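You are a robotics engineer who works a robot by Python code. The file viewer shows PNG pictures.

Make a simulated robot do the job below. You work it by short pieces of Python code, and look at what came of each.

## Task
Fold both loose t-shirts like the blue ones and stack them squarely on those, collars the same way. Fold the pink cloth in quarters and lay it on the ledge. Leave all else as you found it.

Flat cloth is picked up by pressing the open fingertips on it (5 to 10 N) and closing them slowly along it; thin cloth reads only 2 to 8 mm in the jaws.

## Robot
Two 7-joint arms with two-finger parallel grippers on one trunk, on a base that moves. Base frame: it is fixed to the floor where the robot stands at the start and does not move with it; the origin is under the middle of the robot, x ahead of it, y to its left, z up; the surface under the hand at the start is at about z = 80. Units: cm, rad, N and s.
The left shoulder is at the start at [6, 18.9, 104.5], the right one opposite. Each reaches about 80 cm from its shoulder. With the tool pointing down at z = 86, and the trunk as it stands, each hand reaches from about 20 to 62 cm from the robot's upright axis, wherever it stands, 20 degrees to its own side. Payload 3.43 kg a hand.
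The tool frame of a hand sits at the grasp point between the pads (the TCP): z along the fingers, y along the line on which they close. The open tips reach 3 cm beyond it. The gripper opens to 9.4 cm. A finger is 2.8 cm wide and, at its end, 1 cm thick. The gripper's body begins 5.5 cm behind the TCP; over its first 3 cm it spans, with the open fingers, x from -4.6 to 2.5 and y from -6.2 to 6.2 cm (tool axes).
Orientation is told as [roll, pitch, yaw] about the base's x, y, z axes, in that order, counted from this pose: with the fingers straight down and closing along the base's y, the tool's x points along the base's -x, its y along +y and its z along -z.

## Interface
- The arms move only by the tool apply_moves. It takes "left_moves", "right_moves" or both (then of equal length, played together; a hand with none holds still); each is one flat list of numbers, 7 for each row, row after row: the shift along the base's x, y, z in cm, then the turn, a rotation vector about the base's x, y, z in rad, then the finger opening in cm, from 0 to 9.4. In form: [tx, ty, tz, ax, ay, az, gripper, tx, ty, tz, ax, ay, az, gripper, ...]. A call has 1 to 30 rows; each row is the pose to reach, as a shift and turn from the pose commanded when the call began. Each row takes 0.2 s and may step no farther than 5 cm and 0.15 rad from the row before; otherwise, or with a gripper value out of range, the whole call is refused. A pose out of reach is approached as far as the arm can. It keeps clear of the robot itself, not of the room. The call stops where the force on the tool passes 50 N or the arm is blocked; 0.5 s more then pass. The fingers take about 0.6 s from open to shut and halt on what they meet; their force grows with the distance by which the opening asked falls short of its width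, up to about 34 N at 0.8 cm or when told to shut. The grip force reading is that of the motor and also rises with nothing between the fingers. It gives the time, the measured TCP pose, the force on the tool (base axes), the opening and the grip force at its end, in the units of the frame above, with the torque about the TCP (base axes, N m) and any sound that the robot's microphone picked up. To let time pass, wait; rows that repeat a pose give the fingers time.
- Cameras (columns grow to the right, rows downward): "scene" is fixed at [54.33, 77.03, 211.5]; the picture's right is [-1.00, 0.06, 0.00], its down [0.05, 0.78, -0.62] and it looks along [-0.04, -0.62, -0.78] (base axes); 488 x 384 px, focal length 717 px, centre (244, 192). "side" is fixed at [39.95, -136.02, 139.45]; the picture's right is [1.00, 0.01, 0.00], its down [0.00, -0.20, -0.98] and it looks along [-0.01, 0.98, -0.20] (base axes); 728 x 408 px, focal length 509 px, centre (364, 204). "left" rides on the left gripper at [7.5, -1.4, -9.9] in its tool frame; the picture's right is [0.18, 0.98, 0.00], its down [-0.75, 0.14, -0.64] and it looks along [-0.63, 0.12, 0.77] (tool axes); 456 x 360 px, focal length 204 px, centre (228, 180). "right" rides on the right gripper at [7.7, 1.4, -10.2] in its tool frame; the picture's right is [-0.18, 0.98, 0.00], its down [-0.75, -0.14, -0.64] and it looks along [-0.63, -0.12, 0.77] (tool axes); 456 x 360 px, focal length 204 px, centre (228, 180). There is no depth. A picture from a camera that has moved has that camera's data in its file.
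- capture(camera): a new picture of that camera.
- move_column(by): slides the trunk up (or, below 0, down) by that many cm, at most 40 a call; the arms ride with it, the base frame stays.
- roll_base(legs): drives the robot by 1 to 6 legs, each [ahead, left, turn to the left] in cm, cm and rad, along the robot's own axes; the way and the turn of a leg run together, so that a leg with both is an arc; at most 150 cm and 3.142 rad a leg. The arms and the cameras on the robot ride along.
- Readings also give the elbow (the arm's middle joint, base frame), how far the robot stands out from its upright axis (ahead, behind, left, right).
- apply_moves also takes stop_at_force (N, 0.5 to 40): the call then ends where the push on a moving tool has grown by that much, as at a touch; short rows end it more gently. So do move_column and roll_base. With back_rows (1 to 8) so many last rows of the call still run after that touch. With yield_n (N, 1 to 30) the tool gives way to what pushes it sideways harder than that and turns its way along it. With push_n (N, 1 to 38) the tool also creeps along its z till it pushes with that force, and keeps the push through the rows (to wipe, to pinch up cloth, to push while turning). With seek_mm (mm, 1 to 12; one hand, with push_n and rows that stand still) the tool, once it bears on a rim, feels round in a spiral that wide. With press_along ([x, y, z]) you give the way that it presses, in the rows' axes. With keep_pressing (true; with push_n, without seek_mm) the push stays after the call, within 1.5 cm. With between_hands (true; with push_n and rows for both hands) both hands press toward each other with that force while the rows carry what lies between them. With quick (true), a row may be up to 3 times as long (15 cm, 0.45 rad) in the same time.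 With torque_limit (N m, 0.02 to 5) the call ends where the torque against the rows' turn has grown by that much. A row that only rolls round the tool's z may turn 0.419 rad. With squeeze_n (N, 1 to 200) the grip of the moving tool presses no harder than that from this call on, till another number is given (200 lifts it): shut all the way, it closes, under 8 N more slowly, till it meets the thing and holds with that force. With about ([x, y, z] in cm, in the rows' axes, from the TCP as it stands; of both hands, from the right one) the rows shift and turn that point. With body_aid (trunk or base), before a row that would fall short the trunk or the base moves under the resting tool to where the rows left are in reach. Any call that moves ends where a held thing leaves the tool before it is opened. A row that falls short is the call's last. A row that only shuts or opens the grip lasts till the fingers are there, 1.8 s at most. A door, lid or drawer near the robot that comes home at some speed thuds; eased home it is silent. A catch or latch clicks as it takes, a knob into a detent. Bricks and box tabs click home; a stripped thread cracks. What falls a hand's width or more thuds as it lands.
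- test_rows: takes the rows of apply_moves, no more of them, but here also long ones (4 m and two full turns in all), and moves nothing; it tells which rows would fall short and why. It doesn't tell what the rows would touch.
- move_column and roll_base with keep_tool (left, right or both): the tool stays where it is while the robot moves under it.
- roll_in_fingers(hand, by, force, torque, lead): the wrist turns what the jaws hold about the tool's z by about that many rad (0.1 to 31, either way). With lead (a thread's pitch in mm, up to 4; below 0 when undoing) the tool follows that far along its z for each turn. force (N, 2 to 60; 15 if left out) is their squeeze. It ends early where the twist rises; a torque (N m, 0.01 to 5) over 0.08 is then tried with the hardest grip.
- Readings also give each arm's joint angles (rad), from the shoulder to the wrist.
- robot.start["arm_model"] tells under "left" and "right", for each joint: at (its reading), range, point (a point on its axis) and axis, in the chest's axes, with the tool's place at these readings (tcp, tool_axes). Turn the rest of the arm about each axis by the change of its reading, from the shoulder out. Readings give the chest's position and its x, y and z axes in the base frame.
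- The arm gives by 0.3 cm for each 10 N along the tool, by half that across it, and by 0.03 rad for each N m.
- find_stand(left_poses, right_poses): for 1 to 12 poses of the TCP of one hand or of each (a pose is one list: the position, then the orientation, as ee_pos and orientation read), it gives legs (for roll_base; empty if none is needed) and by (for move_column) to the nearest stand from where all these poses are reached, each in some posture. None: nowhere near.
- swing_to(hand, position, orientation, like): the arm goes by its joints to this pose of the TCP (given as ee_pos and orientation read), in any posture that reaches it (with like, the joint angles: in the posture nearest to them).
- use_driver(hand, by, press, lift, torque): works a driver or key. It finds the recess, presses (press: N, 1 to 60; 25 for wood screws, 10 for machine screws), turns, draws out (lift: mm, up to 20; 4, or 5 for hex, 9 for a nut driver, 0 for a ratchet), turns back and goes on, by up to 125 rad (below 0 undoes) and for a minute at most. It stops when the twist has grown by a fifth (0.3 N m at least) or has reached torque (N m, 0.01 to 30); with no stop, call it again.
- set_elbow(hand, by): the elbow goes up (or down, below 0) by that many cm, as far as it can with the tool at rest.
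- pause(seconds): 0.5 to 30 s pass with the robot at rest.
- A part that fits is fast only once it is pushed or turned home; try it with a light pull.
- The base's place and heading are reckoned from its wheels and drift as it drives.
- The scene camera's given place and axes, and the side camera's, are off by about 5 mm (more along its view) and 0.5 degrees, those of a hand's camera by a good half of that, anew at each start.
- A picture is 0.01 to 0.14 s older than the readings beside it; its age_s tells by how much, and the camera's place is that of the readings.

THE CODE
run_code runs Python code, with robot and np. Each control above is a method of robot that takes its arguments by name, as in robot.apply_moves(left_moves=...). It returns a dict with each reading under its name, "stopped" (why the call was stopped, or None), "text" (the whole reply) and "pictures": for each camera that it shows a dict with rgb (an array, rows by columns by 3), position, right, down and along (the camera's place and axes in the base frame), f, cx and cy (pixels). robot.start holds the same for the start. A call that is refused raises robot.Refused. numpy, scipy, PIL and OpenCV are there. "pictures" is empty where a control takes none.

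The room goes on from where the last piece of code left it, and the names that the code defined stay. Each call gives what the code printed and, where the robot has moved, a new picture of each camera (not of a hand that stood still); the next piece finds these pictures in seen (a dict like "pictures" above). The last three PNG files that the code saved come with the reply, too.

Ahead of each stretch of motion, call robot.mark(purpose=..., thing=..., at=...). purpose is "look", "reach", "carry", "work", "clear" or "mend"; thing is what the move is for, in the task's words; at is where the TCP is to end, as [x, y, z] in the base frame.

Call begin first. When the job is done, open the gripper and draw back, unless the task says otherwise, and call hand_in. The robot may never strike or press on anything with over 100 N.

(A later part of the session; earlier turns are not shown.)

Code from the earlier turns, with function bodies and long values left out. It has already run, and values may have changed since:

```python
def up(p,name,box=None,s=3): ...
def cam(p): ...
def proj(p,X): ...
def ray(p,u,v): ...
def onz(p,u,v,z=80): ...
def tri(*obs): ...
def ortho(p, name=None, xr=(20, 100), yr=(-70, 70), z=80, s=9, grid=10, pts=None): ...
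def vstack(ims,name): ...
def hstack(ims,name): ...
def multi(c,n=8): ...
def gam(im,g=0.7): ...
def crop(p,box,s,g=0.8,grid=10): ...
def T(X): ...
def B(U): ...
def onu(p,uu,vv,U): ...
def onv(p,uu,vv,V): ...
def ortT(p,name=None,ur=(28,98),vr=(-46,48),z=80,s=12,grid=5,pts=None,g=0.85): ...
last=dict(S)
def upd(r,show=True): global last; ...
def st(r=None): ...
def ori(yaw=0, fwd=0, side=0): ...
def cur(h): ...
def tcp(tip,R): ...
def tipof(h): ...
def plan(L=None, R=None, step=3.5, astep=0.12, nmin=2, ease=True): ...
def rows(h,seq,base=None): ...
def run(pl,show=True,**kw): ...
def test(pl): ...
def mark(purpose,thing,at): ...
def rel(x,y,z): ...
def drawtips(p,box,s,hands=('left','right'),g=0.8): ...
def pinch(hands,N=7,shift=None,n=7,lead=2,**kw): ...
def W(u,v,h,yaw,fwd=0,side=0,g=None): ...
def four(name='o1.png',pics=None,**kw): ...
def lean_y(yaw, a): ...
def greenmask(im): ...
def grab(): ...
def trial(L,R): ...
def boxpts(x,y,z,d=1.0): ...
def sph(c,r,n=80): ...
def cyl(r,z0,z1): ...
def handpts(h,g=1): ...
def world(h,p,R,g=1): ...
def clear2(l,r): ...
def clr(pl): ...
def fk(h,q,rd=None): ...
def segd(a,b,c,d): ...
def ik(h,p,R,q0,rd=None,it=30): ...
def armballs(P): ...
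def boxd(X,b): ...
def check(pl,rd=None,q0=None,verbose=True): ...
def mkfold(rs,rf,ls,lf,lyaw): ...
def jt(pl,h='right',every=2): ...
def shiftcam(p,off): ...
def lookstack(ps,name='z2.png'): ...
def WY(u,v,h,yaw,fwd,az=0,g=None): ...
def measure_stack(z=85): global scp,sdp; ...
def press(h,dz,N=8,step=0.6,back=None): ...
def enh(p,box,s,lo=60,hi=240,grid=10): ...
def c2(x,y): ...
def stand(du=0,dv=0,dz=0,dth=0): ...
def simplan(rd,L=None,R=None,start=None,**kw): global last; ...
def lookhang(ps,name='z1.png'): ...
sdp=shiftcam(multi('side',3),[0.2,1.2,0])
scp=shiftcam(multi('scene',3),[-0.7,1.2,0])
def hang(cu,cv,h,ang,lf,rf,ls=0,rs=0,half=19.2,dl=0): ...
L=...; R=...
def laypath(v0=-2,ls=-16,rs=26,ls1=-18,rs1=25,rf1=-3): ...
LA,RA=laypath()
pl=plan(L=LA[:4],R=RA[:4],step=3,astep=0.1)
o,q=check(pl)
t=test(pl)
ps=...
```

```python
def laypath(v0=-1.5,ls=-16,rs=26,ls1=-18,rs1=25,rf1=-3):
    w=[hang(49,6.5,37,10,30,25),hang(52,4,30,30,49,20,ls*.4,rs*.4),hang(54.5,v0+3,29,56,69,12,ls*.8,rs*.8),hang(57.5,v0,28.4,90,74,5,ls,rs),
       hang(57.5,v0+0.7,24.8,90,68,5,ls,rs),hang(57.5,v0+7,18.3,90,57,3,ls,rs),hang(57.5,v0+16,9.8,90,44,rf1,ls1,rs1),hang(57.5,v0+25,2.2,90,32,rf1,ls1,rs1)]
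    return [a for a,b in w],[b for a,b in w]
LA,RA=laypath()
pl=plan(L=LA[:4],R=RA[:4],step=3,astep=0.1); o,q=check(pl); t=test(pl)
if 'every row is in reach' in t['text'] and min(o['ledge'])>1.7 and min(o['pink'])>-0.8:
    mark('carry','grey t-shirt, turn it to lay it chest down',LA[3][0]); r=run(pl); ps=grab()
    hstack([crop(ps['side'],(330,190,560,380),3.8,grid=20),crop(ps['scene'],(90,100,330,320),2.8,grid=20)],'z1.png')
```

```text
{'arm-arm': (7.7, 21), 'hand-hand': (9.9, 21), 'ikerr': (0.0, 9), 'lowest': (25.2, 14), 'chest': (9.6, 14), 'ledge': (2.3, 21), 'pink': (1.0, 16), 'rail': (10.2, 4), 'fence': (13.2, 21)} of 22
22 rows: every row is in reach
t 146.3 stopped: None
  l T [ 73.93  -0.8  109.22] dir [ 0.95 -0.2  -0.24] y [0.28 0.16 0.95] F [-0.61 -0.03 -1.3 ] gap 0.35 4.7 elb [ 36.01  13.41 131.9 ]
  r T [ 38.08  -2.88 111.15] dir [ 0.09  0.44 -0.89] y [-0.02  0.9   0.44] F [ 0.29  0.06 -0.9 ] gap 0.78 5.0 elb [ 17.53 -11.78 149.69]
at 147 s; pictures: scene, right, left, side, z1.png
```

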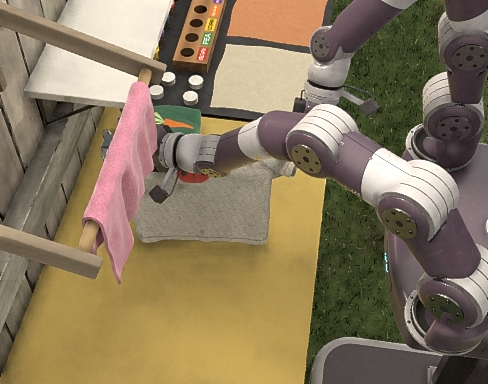

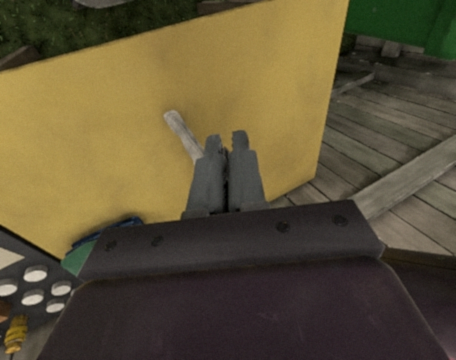

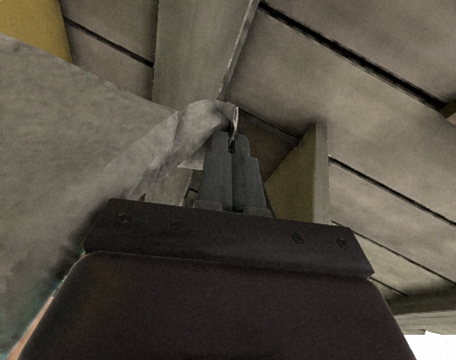

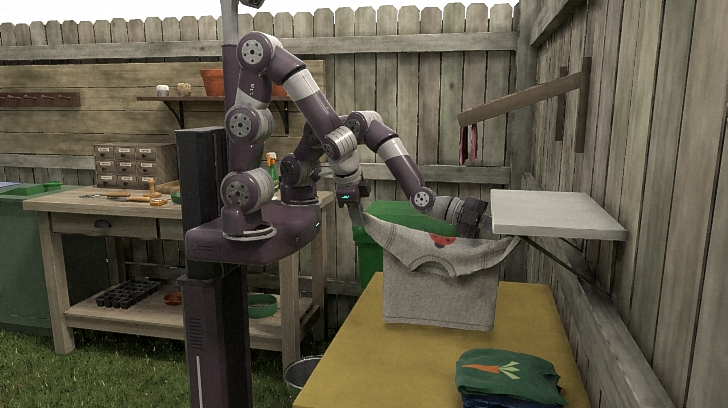

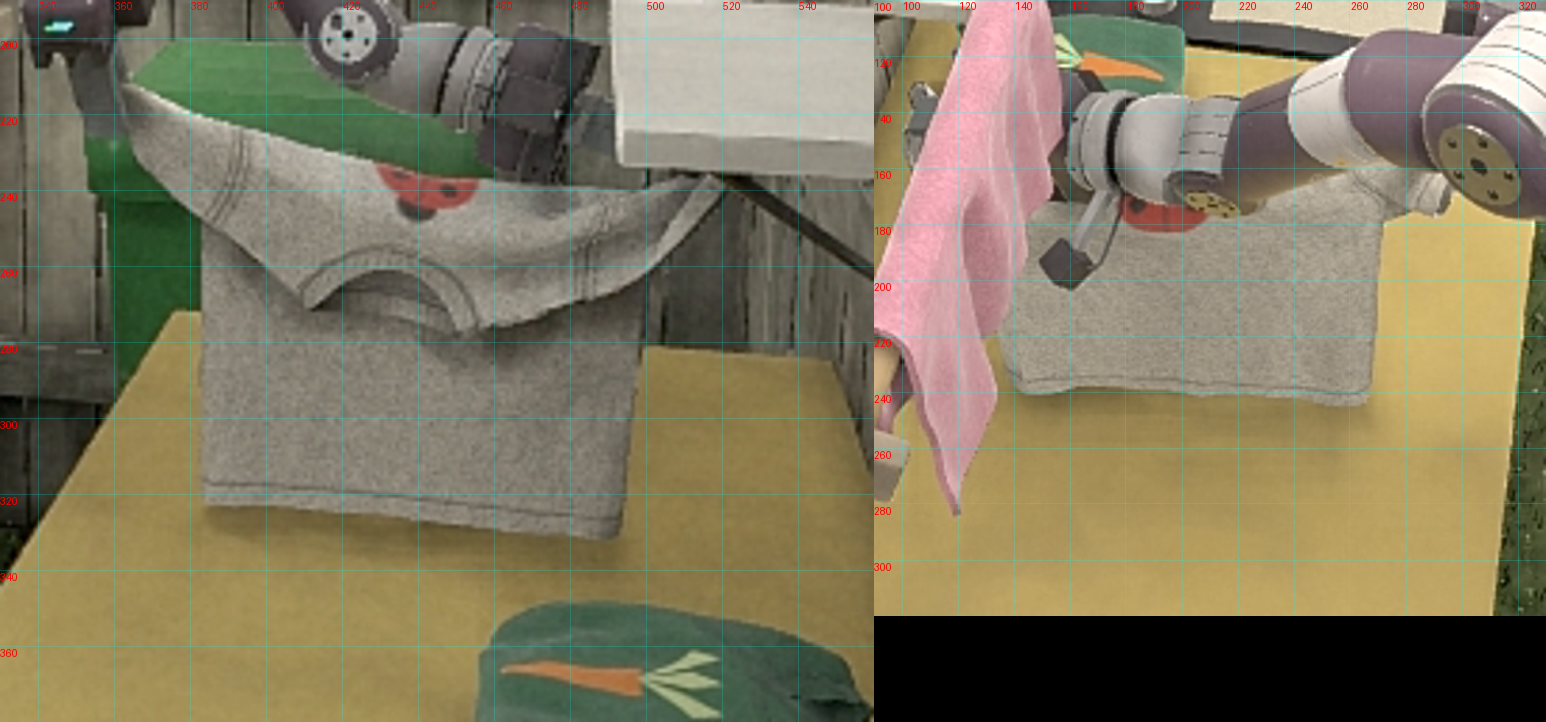

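```python
v0=-1.5;ls=-16;rs=26
w=[hang(57.7,v0,26,90,70,5,ls,rs),hang(57.7,v0+1.6,23.2,90,66,5,ls,rs),hang(57.7,v0+7.5,17.4,90,55,3,ls,rs),hang(57.7,v0+16.5,9.4,90,40,-3,-18,24,half=19.4),hang(57.7,v0+25.5,2.0,90,25,-4,-20,20,half=19.6)]
pl=plan(L=[a for a,b in w],R=[b for a,b in w],step=2.2,astep=0.1); o,q=check(pl); t=test(pl)
if 'every row is in reach' in t['text'] and min(o['ledge'])>1.7 and min(o['arm-arm'])>4:
    mark('carry','grey t-shirt, lay it out',w[-1][0][0]); r=run(pl); ps=grab()
    four(pics=ps,ur=(32,84),vr=(-10,42),z=80.6,s=12,g=0.9)
    crop(ps['side'],(340,260,530,350),7,grid=0).save('z1.png')
```

```text
{'arm-arm': (5.4, 18), 'hand-hand': (10.0, 0), 'ikerr': (0.0, 14), 'lowest': (1.1, 18), 'chest': (5.5, 6), 'ledge': (2.8, 0), 'pink': (3.0, 13), 'rail': (10.5, 12), 'fence': (12.0, 18)} of 19
19 rows: every row is in reach
t 152.2 stopped: None
  l T [76.06 24.9  84.69] dir [ 0.42 -0.33 -0.85] y [0.91 0.07 0.42] F [-0.58 -0.63 -0.8 ] gap 0.35 4.7 elb [ 44.7   29.25 117.28]
  r T [38.29 23.08 84.97] dir [-0.07  0.34 -0.94] y [0.02 0.94 0.34] F [-0.22  0.06 -0.6 ] gap 0.78 4.8 elb [ 32.51   8.66 129.7 ]
at 152 s; pictures: scene, right, left, side, o1.png, z1.png
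```

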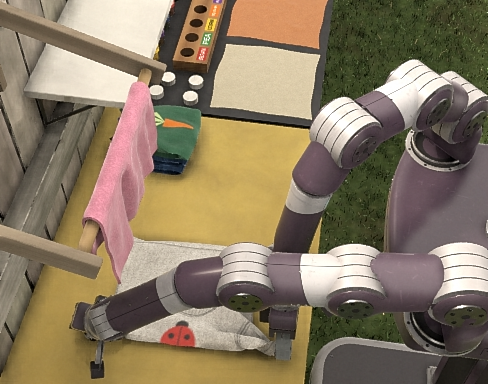

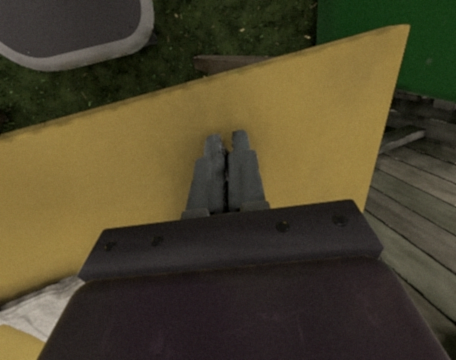

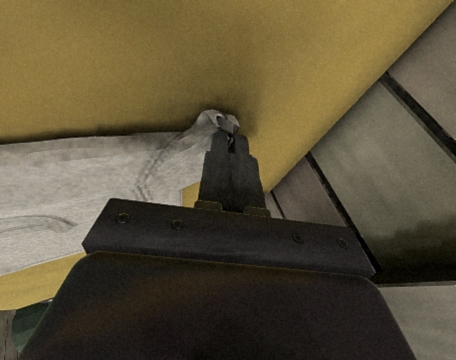

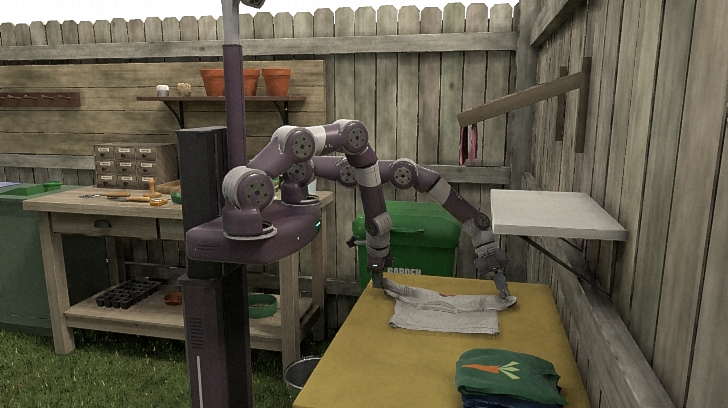

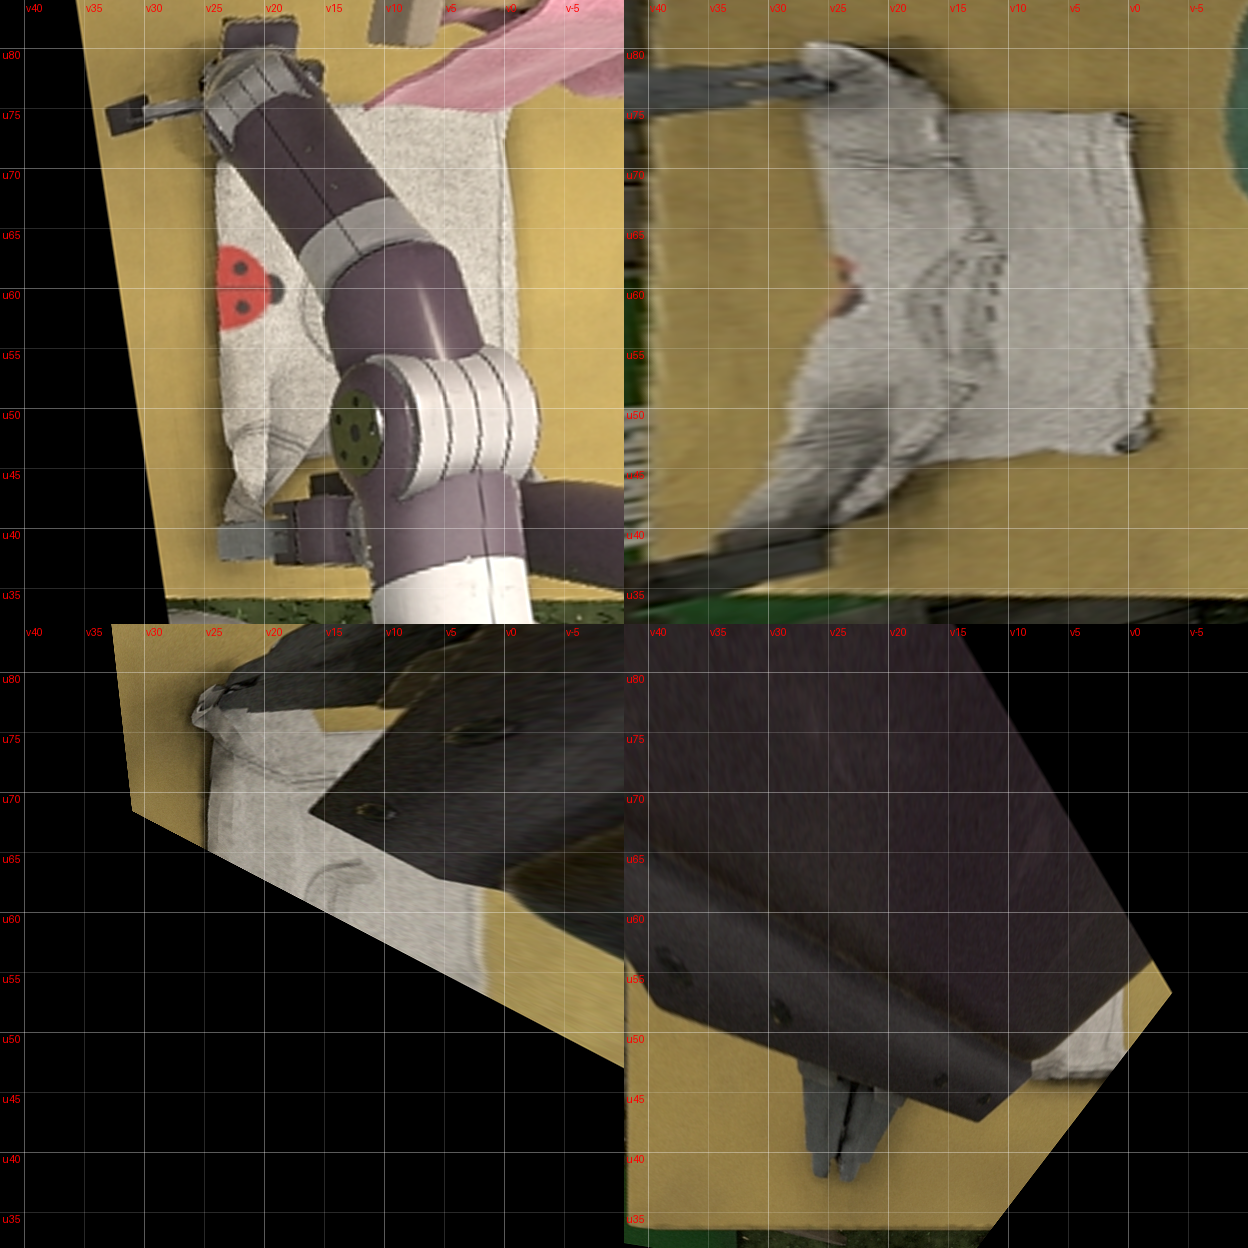

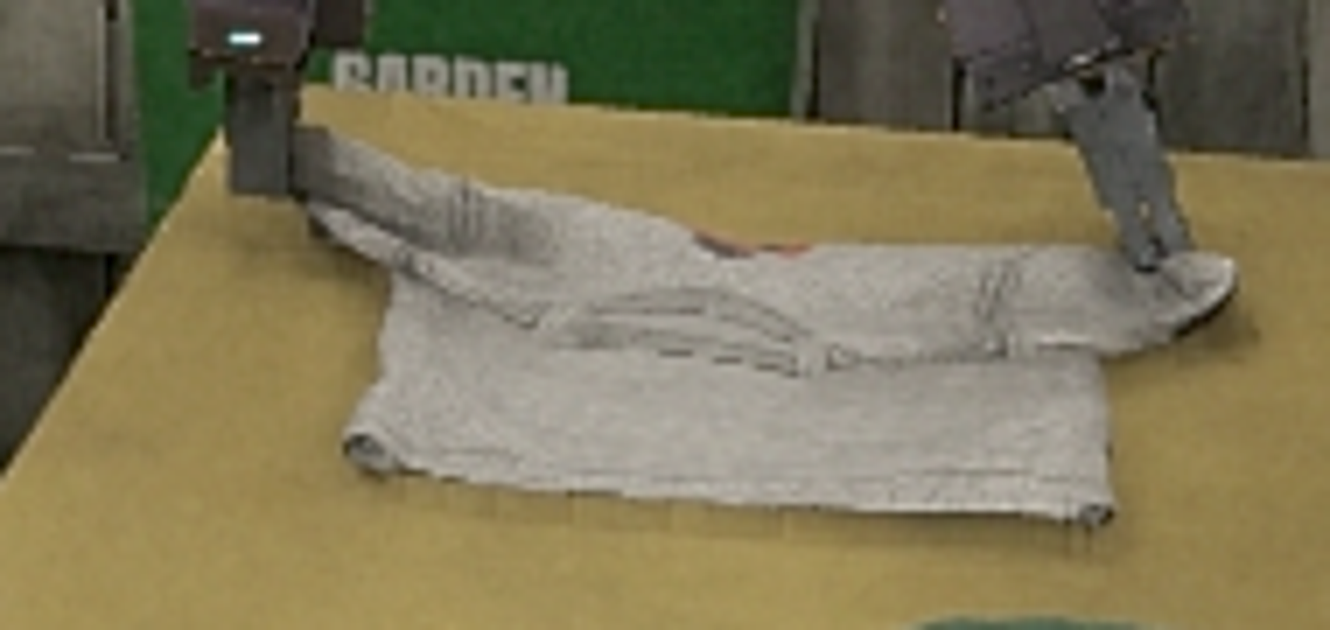

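```python
mark('clear','grey t-shirt',[68,17,90])
L=[W(77.6,24,1.9,-90,25,-20,g=2.4)];R=[W(38.0,24,1.9,0,-4,20,g=2.8)]
r=run(plan(L=L,R=R,step=0.5,nmin=3),show=False)
L=[W(77.5,24.5,5.5,-85,24,-18,g=2.6),W(73,21,8,-45,20,-8,g=3),W(68,16.5,5.5,-12,14,0,g=3)]
R=[W(38,23.5,5.5,0,-2,19,g=2.8),W(43,20.5,8,5,4,10,g=3),W(49,17.5,5.5,15,6,0,g=3)]
pl=plan(L=L,R=R,step=2.6); o,q=check(pl); t=test(pl)
if 'every row is in reach' in t['text'] and min(o['arm-arm'])>4:
    mark('reach','grey t-shirt, shoulders',L[-1][0]); r=run(pl); ps=grab()
    four(pics=ps,ur=(32,84),vr=(-6,42),z=81,s=13,g=1.0,pts=[tipof('left'),tipof('right')])
    hstack([enh(ps['left'],(100,0,400,220),2.5,20,215,grid=20),enh(ps['right'],(100,0,400,220),2.5,20,215,grid=20)],'z2.png')
```

```text
{'arm-arm': (0.5, 13), 'hand-hand': (1.3, 13), 'ikerr': (2.7, 13), 'lowest': (1.8, 0), 'chest': (6.0, 2), 'ledge': (18.5, 13), 'pink': (-0.0, 7), 'rail': (8.5, 8), 'fence': (10.9, 0)} of 14
14 rows: left hand would fall short: row 9, 10, 11, 12, 13, 14 (row 9: joint 5 at its end (1 is at the shoulder); short by 0.4 cm and 0.035 rad; another posture of the arm reaches the last pose; with body_aid the robot looks for a place from which the rows are in reach)
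at 153 s; pictures: scene, right, left, side
```

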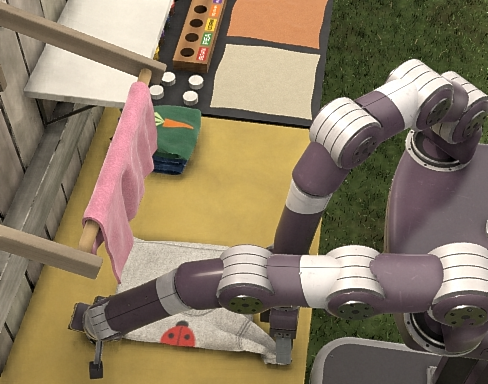

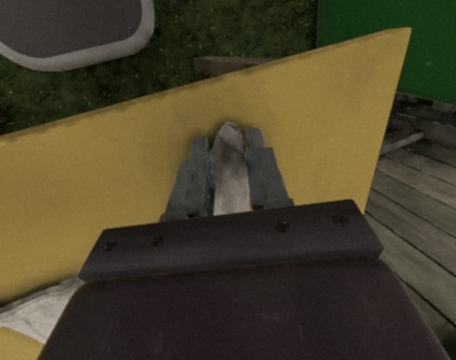

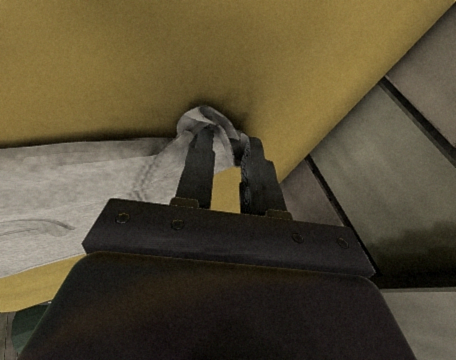

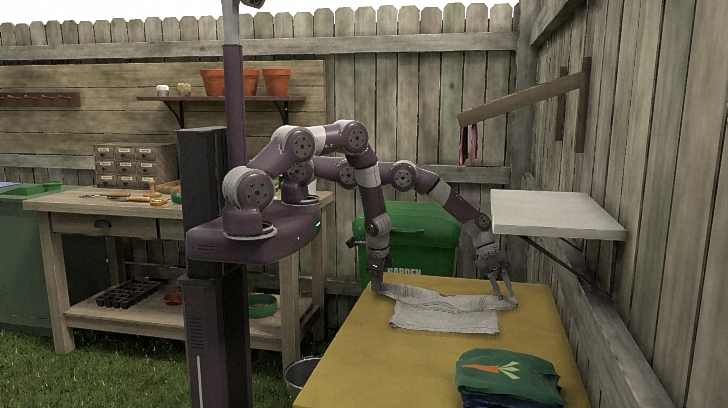

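```python
print(last['left_joint angles'],last['right_joint angles'])
for nm_,L in dict(
  a=[W(77.5,24.5,5.5,-85,30,-12,g=2.6),W(74,21,7,-55,34,-3,g=3),W(70,17.5,6,-25,24,-4,g=3),W(68,16.5,4.5,-12,16,-4,g=3)],
  b=[W(77.5,24.5,5.5,-85,34,-18,g=2.6),W(74,21,7,-55,44,-6,g=3),W(70,17.5,6,-25,30,-4,g=3),W(68,16.5,4.5,-12,16,-4,g=3)]).items():
    R=[W(38,23.5,5.5,0,-2,19,g=2.8),W(41,20.5,8,5,10,18,g=3),W(45,18,7,10,16,12,g=3),W(48.5,17.5,5,15,18,8,g=3)]
    pl=plan(L=L,R=R,step=2.6); print(nm_); jt(pl,'left',2); o,q=check(pl); t=test(pl)
```

```text
[0.099, 1.63, -0.241, 0.869, -2.414, -0.592, 0.908] [-0.801, 0.874, 0.4, 1.62, 1.445, 0.295, -0.604]
a
0 [ 0.09  1.56 -0.23  0.96 -2.4  -0.52  0.91] 0.0 [ 45.  29. 119.]
2 [ 0.04  1.38 -0.2   1.23 -2.32 -0.26  0.97] 0.0 [ 44.  27. 124.]
4 [-0.03  1.27 -0.14  1.39 -2.02 -0.1   0.94] 0.0 [ 44.  25. 126.]
6 [-0.1   1.15  0.01  1.4  -1.74  0.    0.93] 0.0 [ 43.  23. 128.]
8 [-0.13  1.25 -0.22  1.54 -0.19  0.07 -0.37] 0.0 [ 43.  22. 128.]
10 [-0.15  1.25 -0.22  1.54  0.03  0.14 -0.34] 0.0 [ 43.  22. 128.]
12 [-0.16  1.28 -0.23  1.48  0.05  0.29 -0.15] 0.0 [ 43.  21. 128.]
13 [-0.17  1.29 -0.23  1.47  0.07  0.33 -0.11] 0.0 [ 43.  21. 127.]
{'arm-arm': (2.4, 13), 'hand-hand': (3.7, 13), 'ikerr': (0.3, 7), 'lowest': (1.8, 0), 'chest': (5.7, 3), 'ledge': (20.6, 13), 'pink': (2.3, 2), 'rail': (9.9, 11), 'fence': (10.9, 0)} of 14
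14 rows: every row is in reach
b
0 [ 0.1   1.56 -0.23  0.98 -2.31 -0.52  0.81] 0.0 [ 45.  29. 119.]
2 [ 0.08  1.36 -0.16  1.29 -1.61 -0.31  0.25] 0.0 [ 44.  29. 124.]
4 [ 0.    1.2   0.01  1.42 -0.69 -0.28 -0.41] 0.0 [ 44.  26. 126.]
6 [-0.08  1.11  0.12  1.48 -0.11 -0.32 -0.71] 0.0 [ 43.  24. 127.]
8 [-0.12  1.08  0.11  1.49  0.04 -0.2  -0.62] 0.0 [ 43.  22. 128.]
10 [-0.15  1.08  0.08  1.49  0.21 -0.07 -0.55] 0.0 [ 43.  22. 129.]
12 [-0.17  1.25 -0.23  1.57 -0.03  0.14 -0.14] 0.0 [ 43.  21. 128.]
14 [-0.17  1.3  -0.25  1.47  0.07  0.33 -0.11] 0.0 [ 43.  21. 127.]
{'arm-arm': (2.4, 14), 'hand-hand': (3.7, 14), 'ikerr': (0.2, 11), 'lowest': (1.8, 0), 'chest': (5.7, 3), 'ledge': (20.6, 14), 'pink': (3.0, 14), 'rail': (10.1, 14), 'fence': (10.9, 0)} of 15
15 rows: every row is in reach
at 153 s; pictures: scene, side
```

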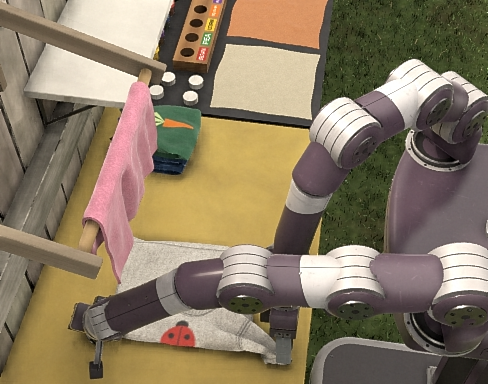

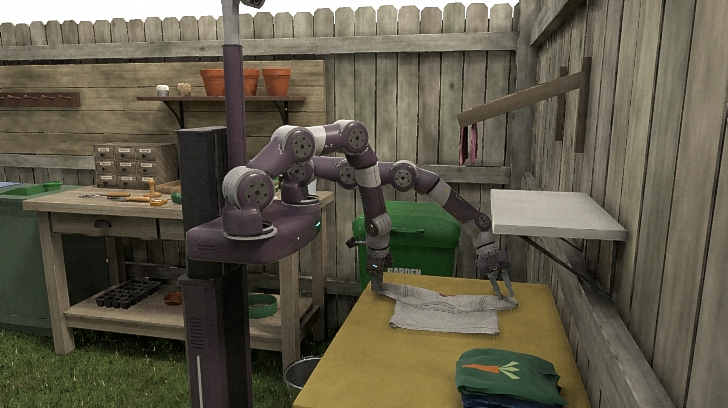

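```python
L=[W(77.5,24.5,5.5,-85,34,-18,g=2.6),W(72,21,7.5,-55,42,-6,g=3),W(65,17,7,-25,25,-5,g=3),W(59,14.5,5,0,5,0,g=3)]
R=[W(38,23.5,5.5,0,-2,19,g=2.8),W(38,14,9,25,0,14,g=3),W(41,4,10,55,0,8,g=3),W(43,-2,10,80,0,6,g=3)]
pl=plan(L=L,R=R,step=2.8); o,q=check(pl); t=test(pl)
if 'every row is in reach' in t['text'] and min(o['arm-arm'])>4:
    mark('reach','grey t-shirt, collar',L[-1][0]); r=run(pl); ps=grab(); print(last['left_joint angles'],last['right_joint angles'])
    four(pics=ps,ur=(32,84),vr=(-6,42),z=81,s=13,g=1.0,pts=[tipof('left'),tipof('right')])
    hstack([enh(ps['left'],(100,0,400,220),2.8,20,215,grid=20),enh(ps['side'],(360,270,530,345),4,20,215,grid=0)],'z2.png')
```

```text
{'arm-arm': (5.8, 0), 'hand-hand': (10.1, 16), 'ikerr': (0.0, 0), 'lowest': (1.9, 0), 'chest': (5.6, 5), 'ledge': (19.2, 16), 'pink': (3.6, 2), 'rail': (10.9, 16), 'fence': (10.8, 0)} of 17
17 rows: every row is in reach
t 157.8 stopped: None
  l T [58.76 14.57 88.08] dir [ 0.08  0.   -1.  ] y [-0.  1. -0.] F [ 0.16 -0.27 -0.6 ] gap 3.04 0.2 elb [ 40.79  18.73 130.31]
  r T [43.01 -2.36 93.04] dir [-0.    0.11 -0.99] y [-0.99  0.17  0.02] F [ 0.11  0.43 -0.5 ] gap 3.08 0.0 elb [ 33.47  -6.87 139.  ]
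[-0.255, 0.962, 0.209, 1.449, -0.051, 0.438, 0.298] [-0.234, 0.4, 0.569, 1.941, 0.485, 0.234, -1.634]
at 158 s; pictures: scene, right, left, side, o1.png, z2.png
```

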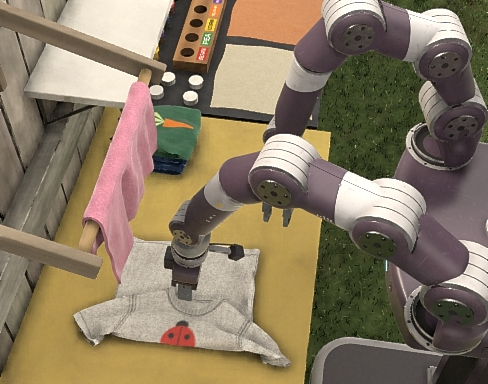

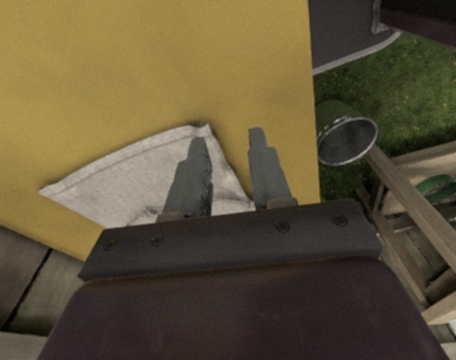

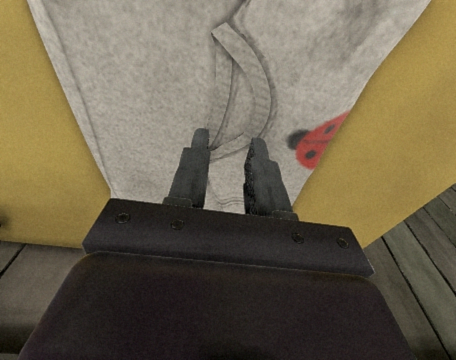

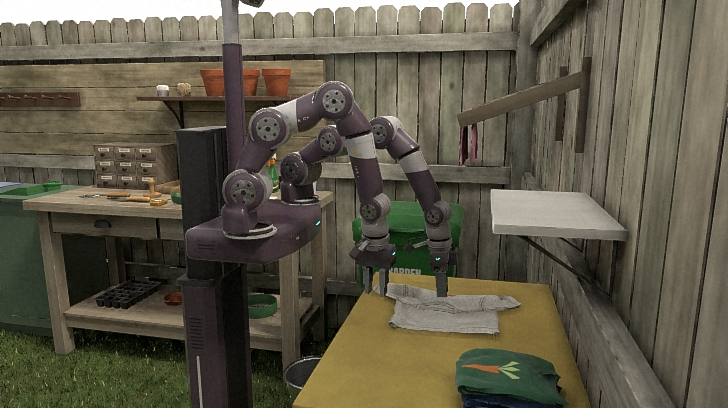

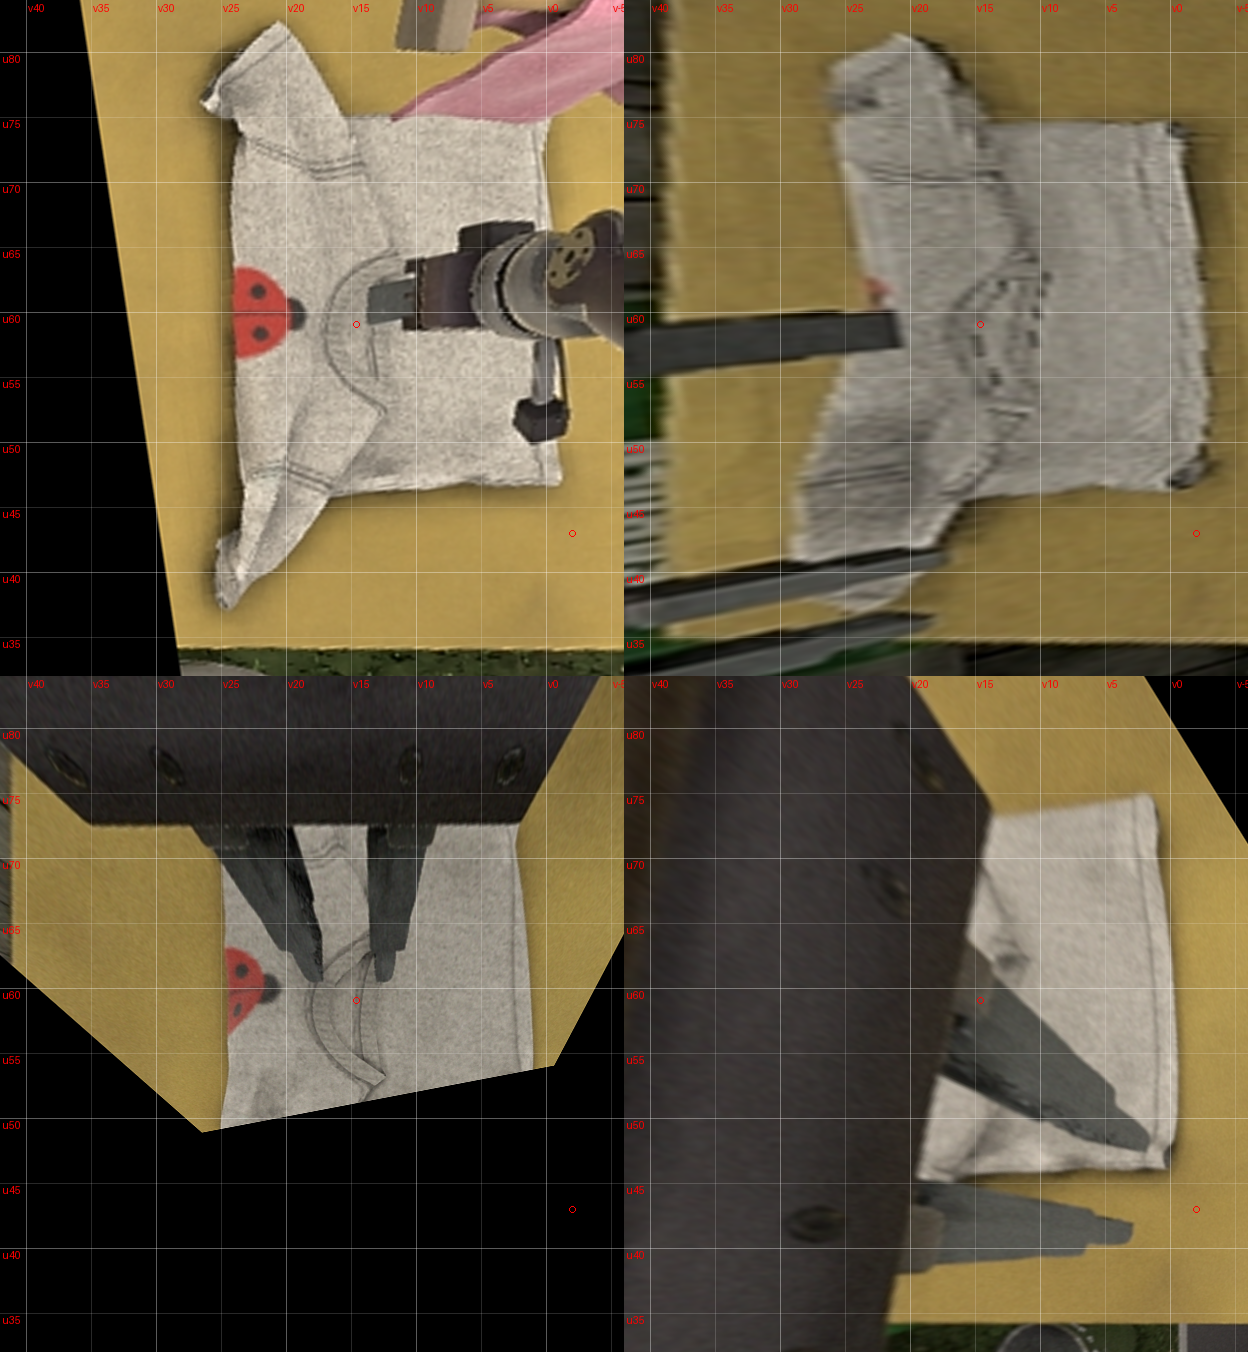

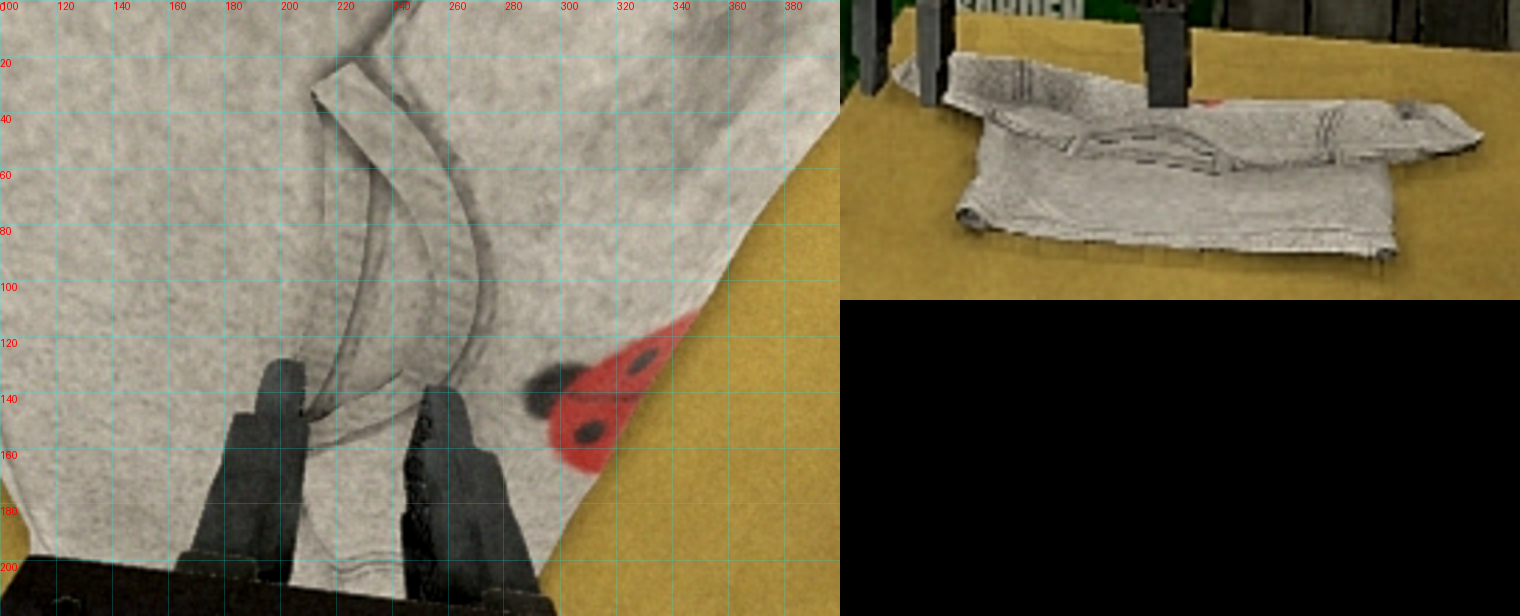

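```python
mark('reach','grey t-shirt, collar',[59,14.7,83.5])
run(plan(L=[W(58.8,14.7,0.9,0)],step=2),show=False)
mark('work','grey t-shirt, turn the shoulders out flat',[59,36,84])
r=pinch(('left',),N=4,shift={'left':[0,1.25,0]},n=6,press_along=[0,0,-1]); print(tipof('left'))
if last['left_finger_gap']>0.12:
    pl=plan(L=[W(58.9,16.8,2.8,0,0,-6),W(59,19.3,6.3,0,2,-16)],step=2); r=run(pl); ps=grab()
    hstack([enh(ps['scene'],(60,220,310,384),3,20,255,grid=0),enh(ps['side'],(360,250,530,345),4.4,20,215,grid=0)],'z2.png')
```

```text
t 161.0 stopped: None
  l T [58.84 15.83 83.56] dir [ 0. -0. -1.] y [ 0.01  1.   -0.  ] F [-0.34 -1.3   3.9 ] gap 0.23 33.8 elb [ 42.59  19.39 125.91]
  r T [42.98 -2.37 93.05] dir [-0.    0.11 -0.99] y [-0.99  0.17  0.02] F [-0.27 -0.16 -0.6 ] gap 3.08 0.1 elb [ 33.48  -6.87 139.  ]
[58.85 15.83 80.56]
t 162.5 stopped: None
  l T [58.84 20.22 89.16] dir [ 0.03 -0.27 -0.96] y [ 0.    0.96 -0.27] F [-0.27 -0.16 -0.8 ] gap 0.23 33.8 elb [ 41.39  25.89 130.59]
  r T [43.   -2.32 93.06] dir [-0.    0.11 -0.99] y [-0.99  0.17  0.02] F [-0.08 -0.12 -0.5 ] gap 3.08 0.1 elb [ 33.48  -6.87 139.  ]
at 163 s; pictures: scene, left, side, z2.png
```

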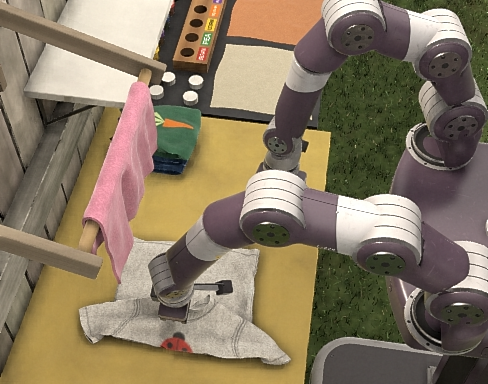

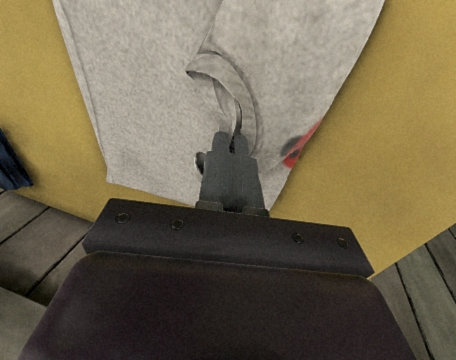

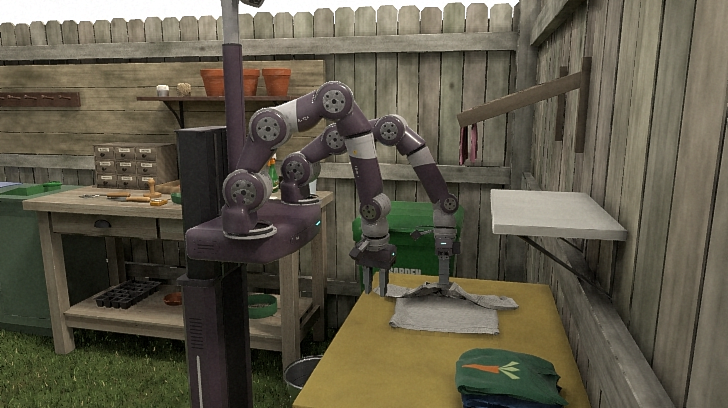

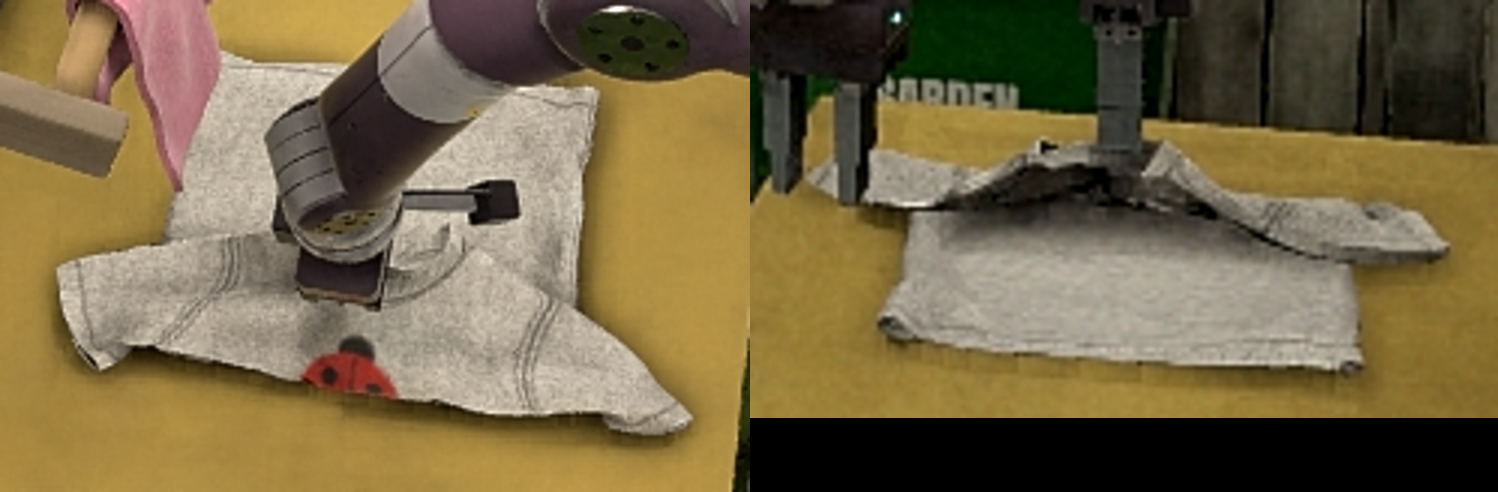

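```python
L=[W(59.2,23.5,10,0,4,-28),W(59.6,29.5,10.3,0,6,-40),W(60,34.3,6.5,0,6,-48),W(60.2,36,2,0,6,-50)]
pl=plan(L=L,step=2.4); o,q=check(pl); t=test(pl)
if 'every row is in reach' in t['text']:
    r=run(pl); ps=grab(); print(last['left_joint angles'])
    four(pics=ps,ur=(32,86),vr=(-6,44),z=80.6,s=12.5,g=1.0,pts=[tipof('left')])
    enh(ps['side'],(360,250,530,345),8,20,215,grid=0).save('z2.png')
```

```text
{'arm-arm': (22.2, 0), 'hand-hand': (19.7, 0), 'ikerr': (4.4, 11), 'lowest': (1.0, 11), 'chest': (25.8, 3), 'ledge': (28.8, 0), 'pink': (3.7, 1), 'rail': (10.0, 1), 'fence': (26.3, 11)} of 12
12 rows: left hand would fall short: row 6, 7, 8, 9, 10, 11, 12 (row 6: joint 6 at its end (1 is at the shoulder); short by 0.4 cm and 0.017 rad; another posture of the arm reaches the last pose; with body_aid the robot looks for a place from which the rows are in reach)
at 163 s; pictures: scene, side
```

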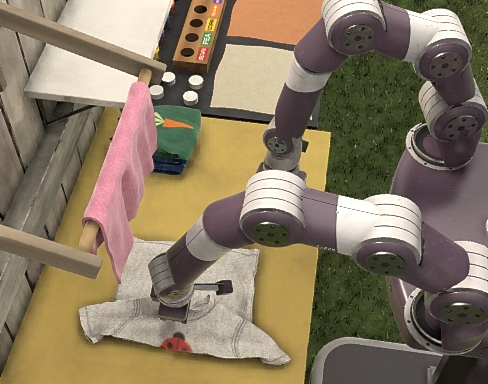

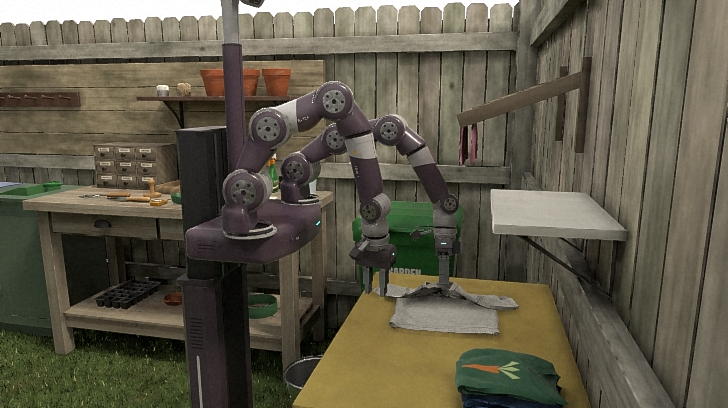

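```python
for f,s_ in ((16,-40),(20,-40),(22,-36),(25,-34)):
    L=[W(59.2,23.5,10,0,f*.4,s_*.62),W(59.6,29.5,10.3,0,f*.8,s_*.85),W(60,34.3,6.5,0,f,s_*.97),W(60.2,36,2,0,f,s_)]
    pl=plan(L=L,step=2.4); t=test(pl)
    if 'every row is in reach' in t['text']: break
print(f,s_)
if 'every row is in reach' in t['text']:
    r=run(pl); ps=grab(); print(last['left_joint angles'])
    four(pics=ps,ur=(32,86),vr=(-6,44),z=80.6,s=12.5,g=1.0,pts=[tipof('left')])
    enh(ps['side'],(360,250,530,345),8,20,215,grid=0).save('z2.png')
```

```text
11 rows: every row is in reach
16 -40
t 165.8 stopped: None
  l T [59.48 37.88 84.27] dir [ 0.25 -0.64 -0.73] y [ 0.09  0.77 -0.64] F [-0.15 -0.75 -0.3 ] gap 0.23 34.2 elb [ 39.87  42.22 121.  ]
  r T [43.   -2.23 93.04] dir [-0.    0.11 -0.99] y [-0.99  0.17  0.02] F [-0.08 -0.12 -0.4 ] gap 3.08 0.1 elb [ 33.26  -6.92 139.  ]
[0.539, 1.335, 0.091, 1.19, 0.974, 0.958, -1.304]
at 166 s; pictures: scene, left, side, o1.png, z2.png
```

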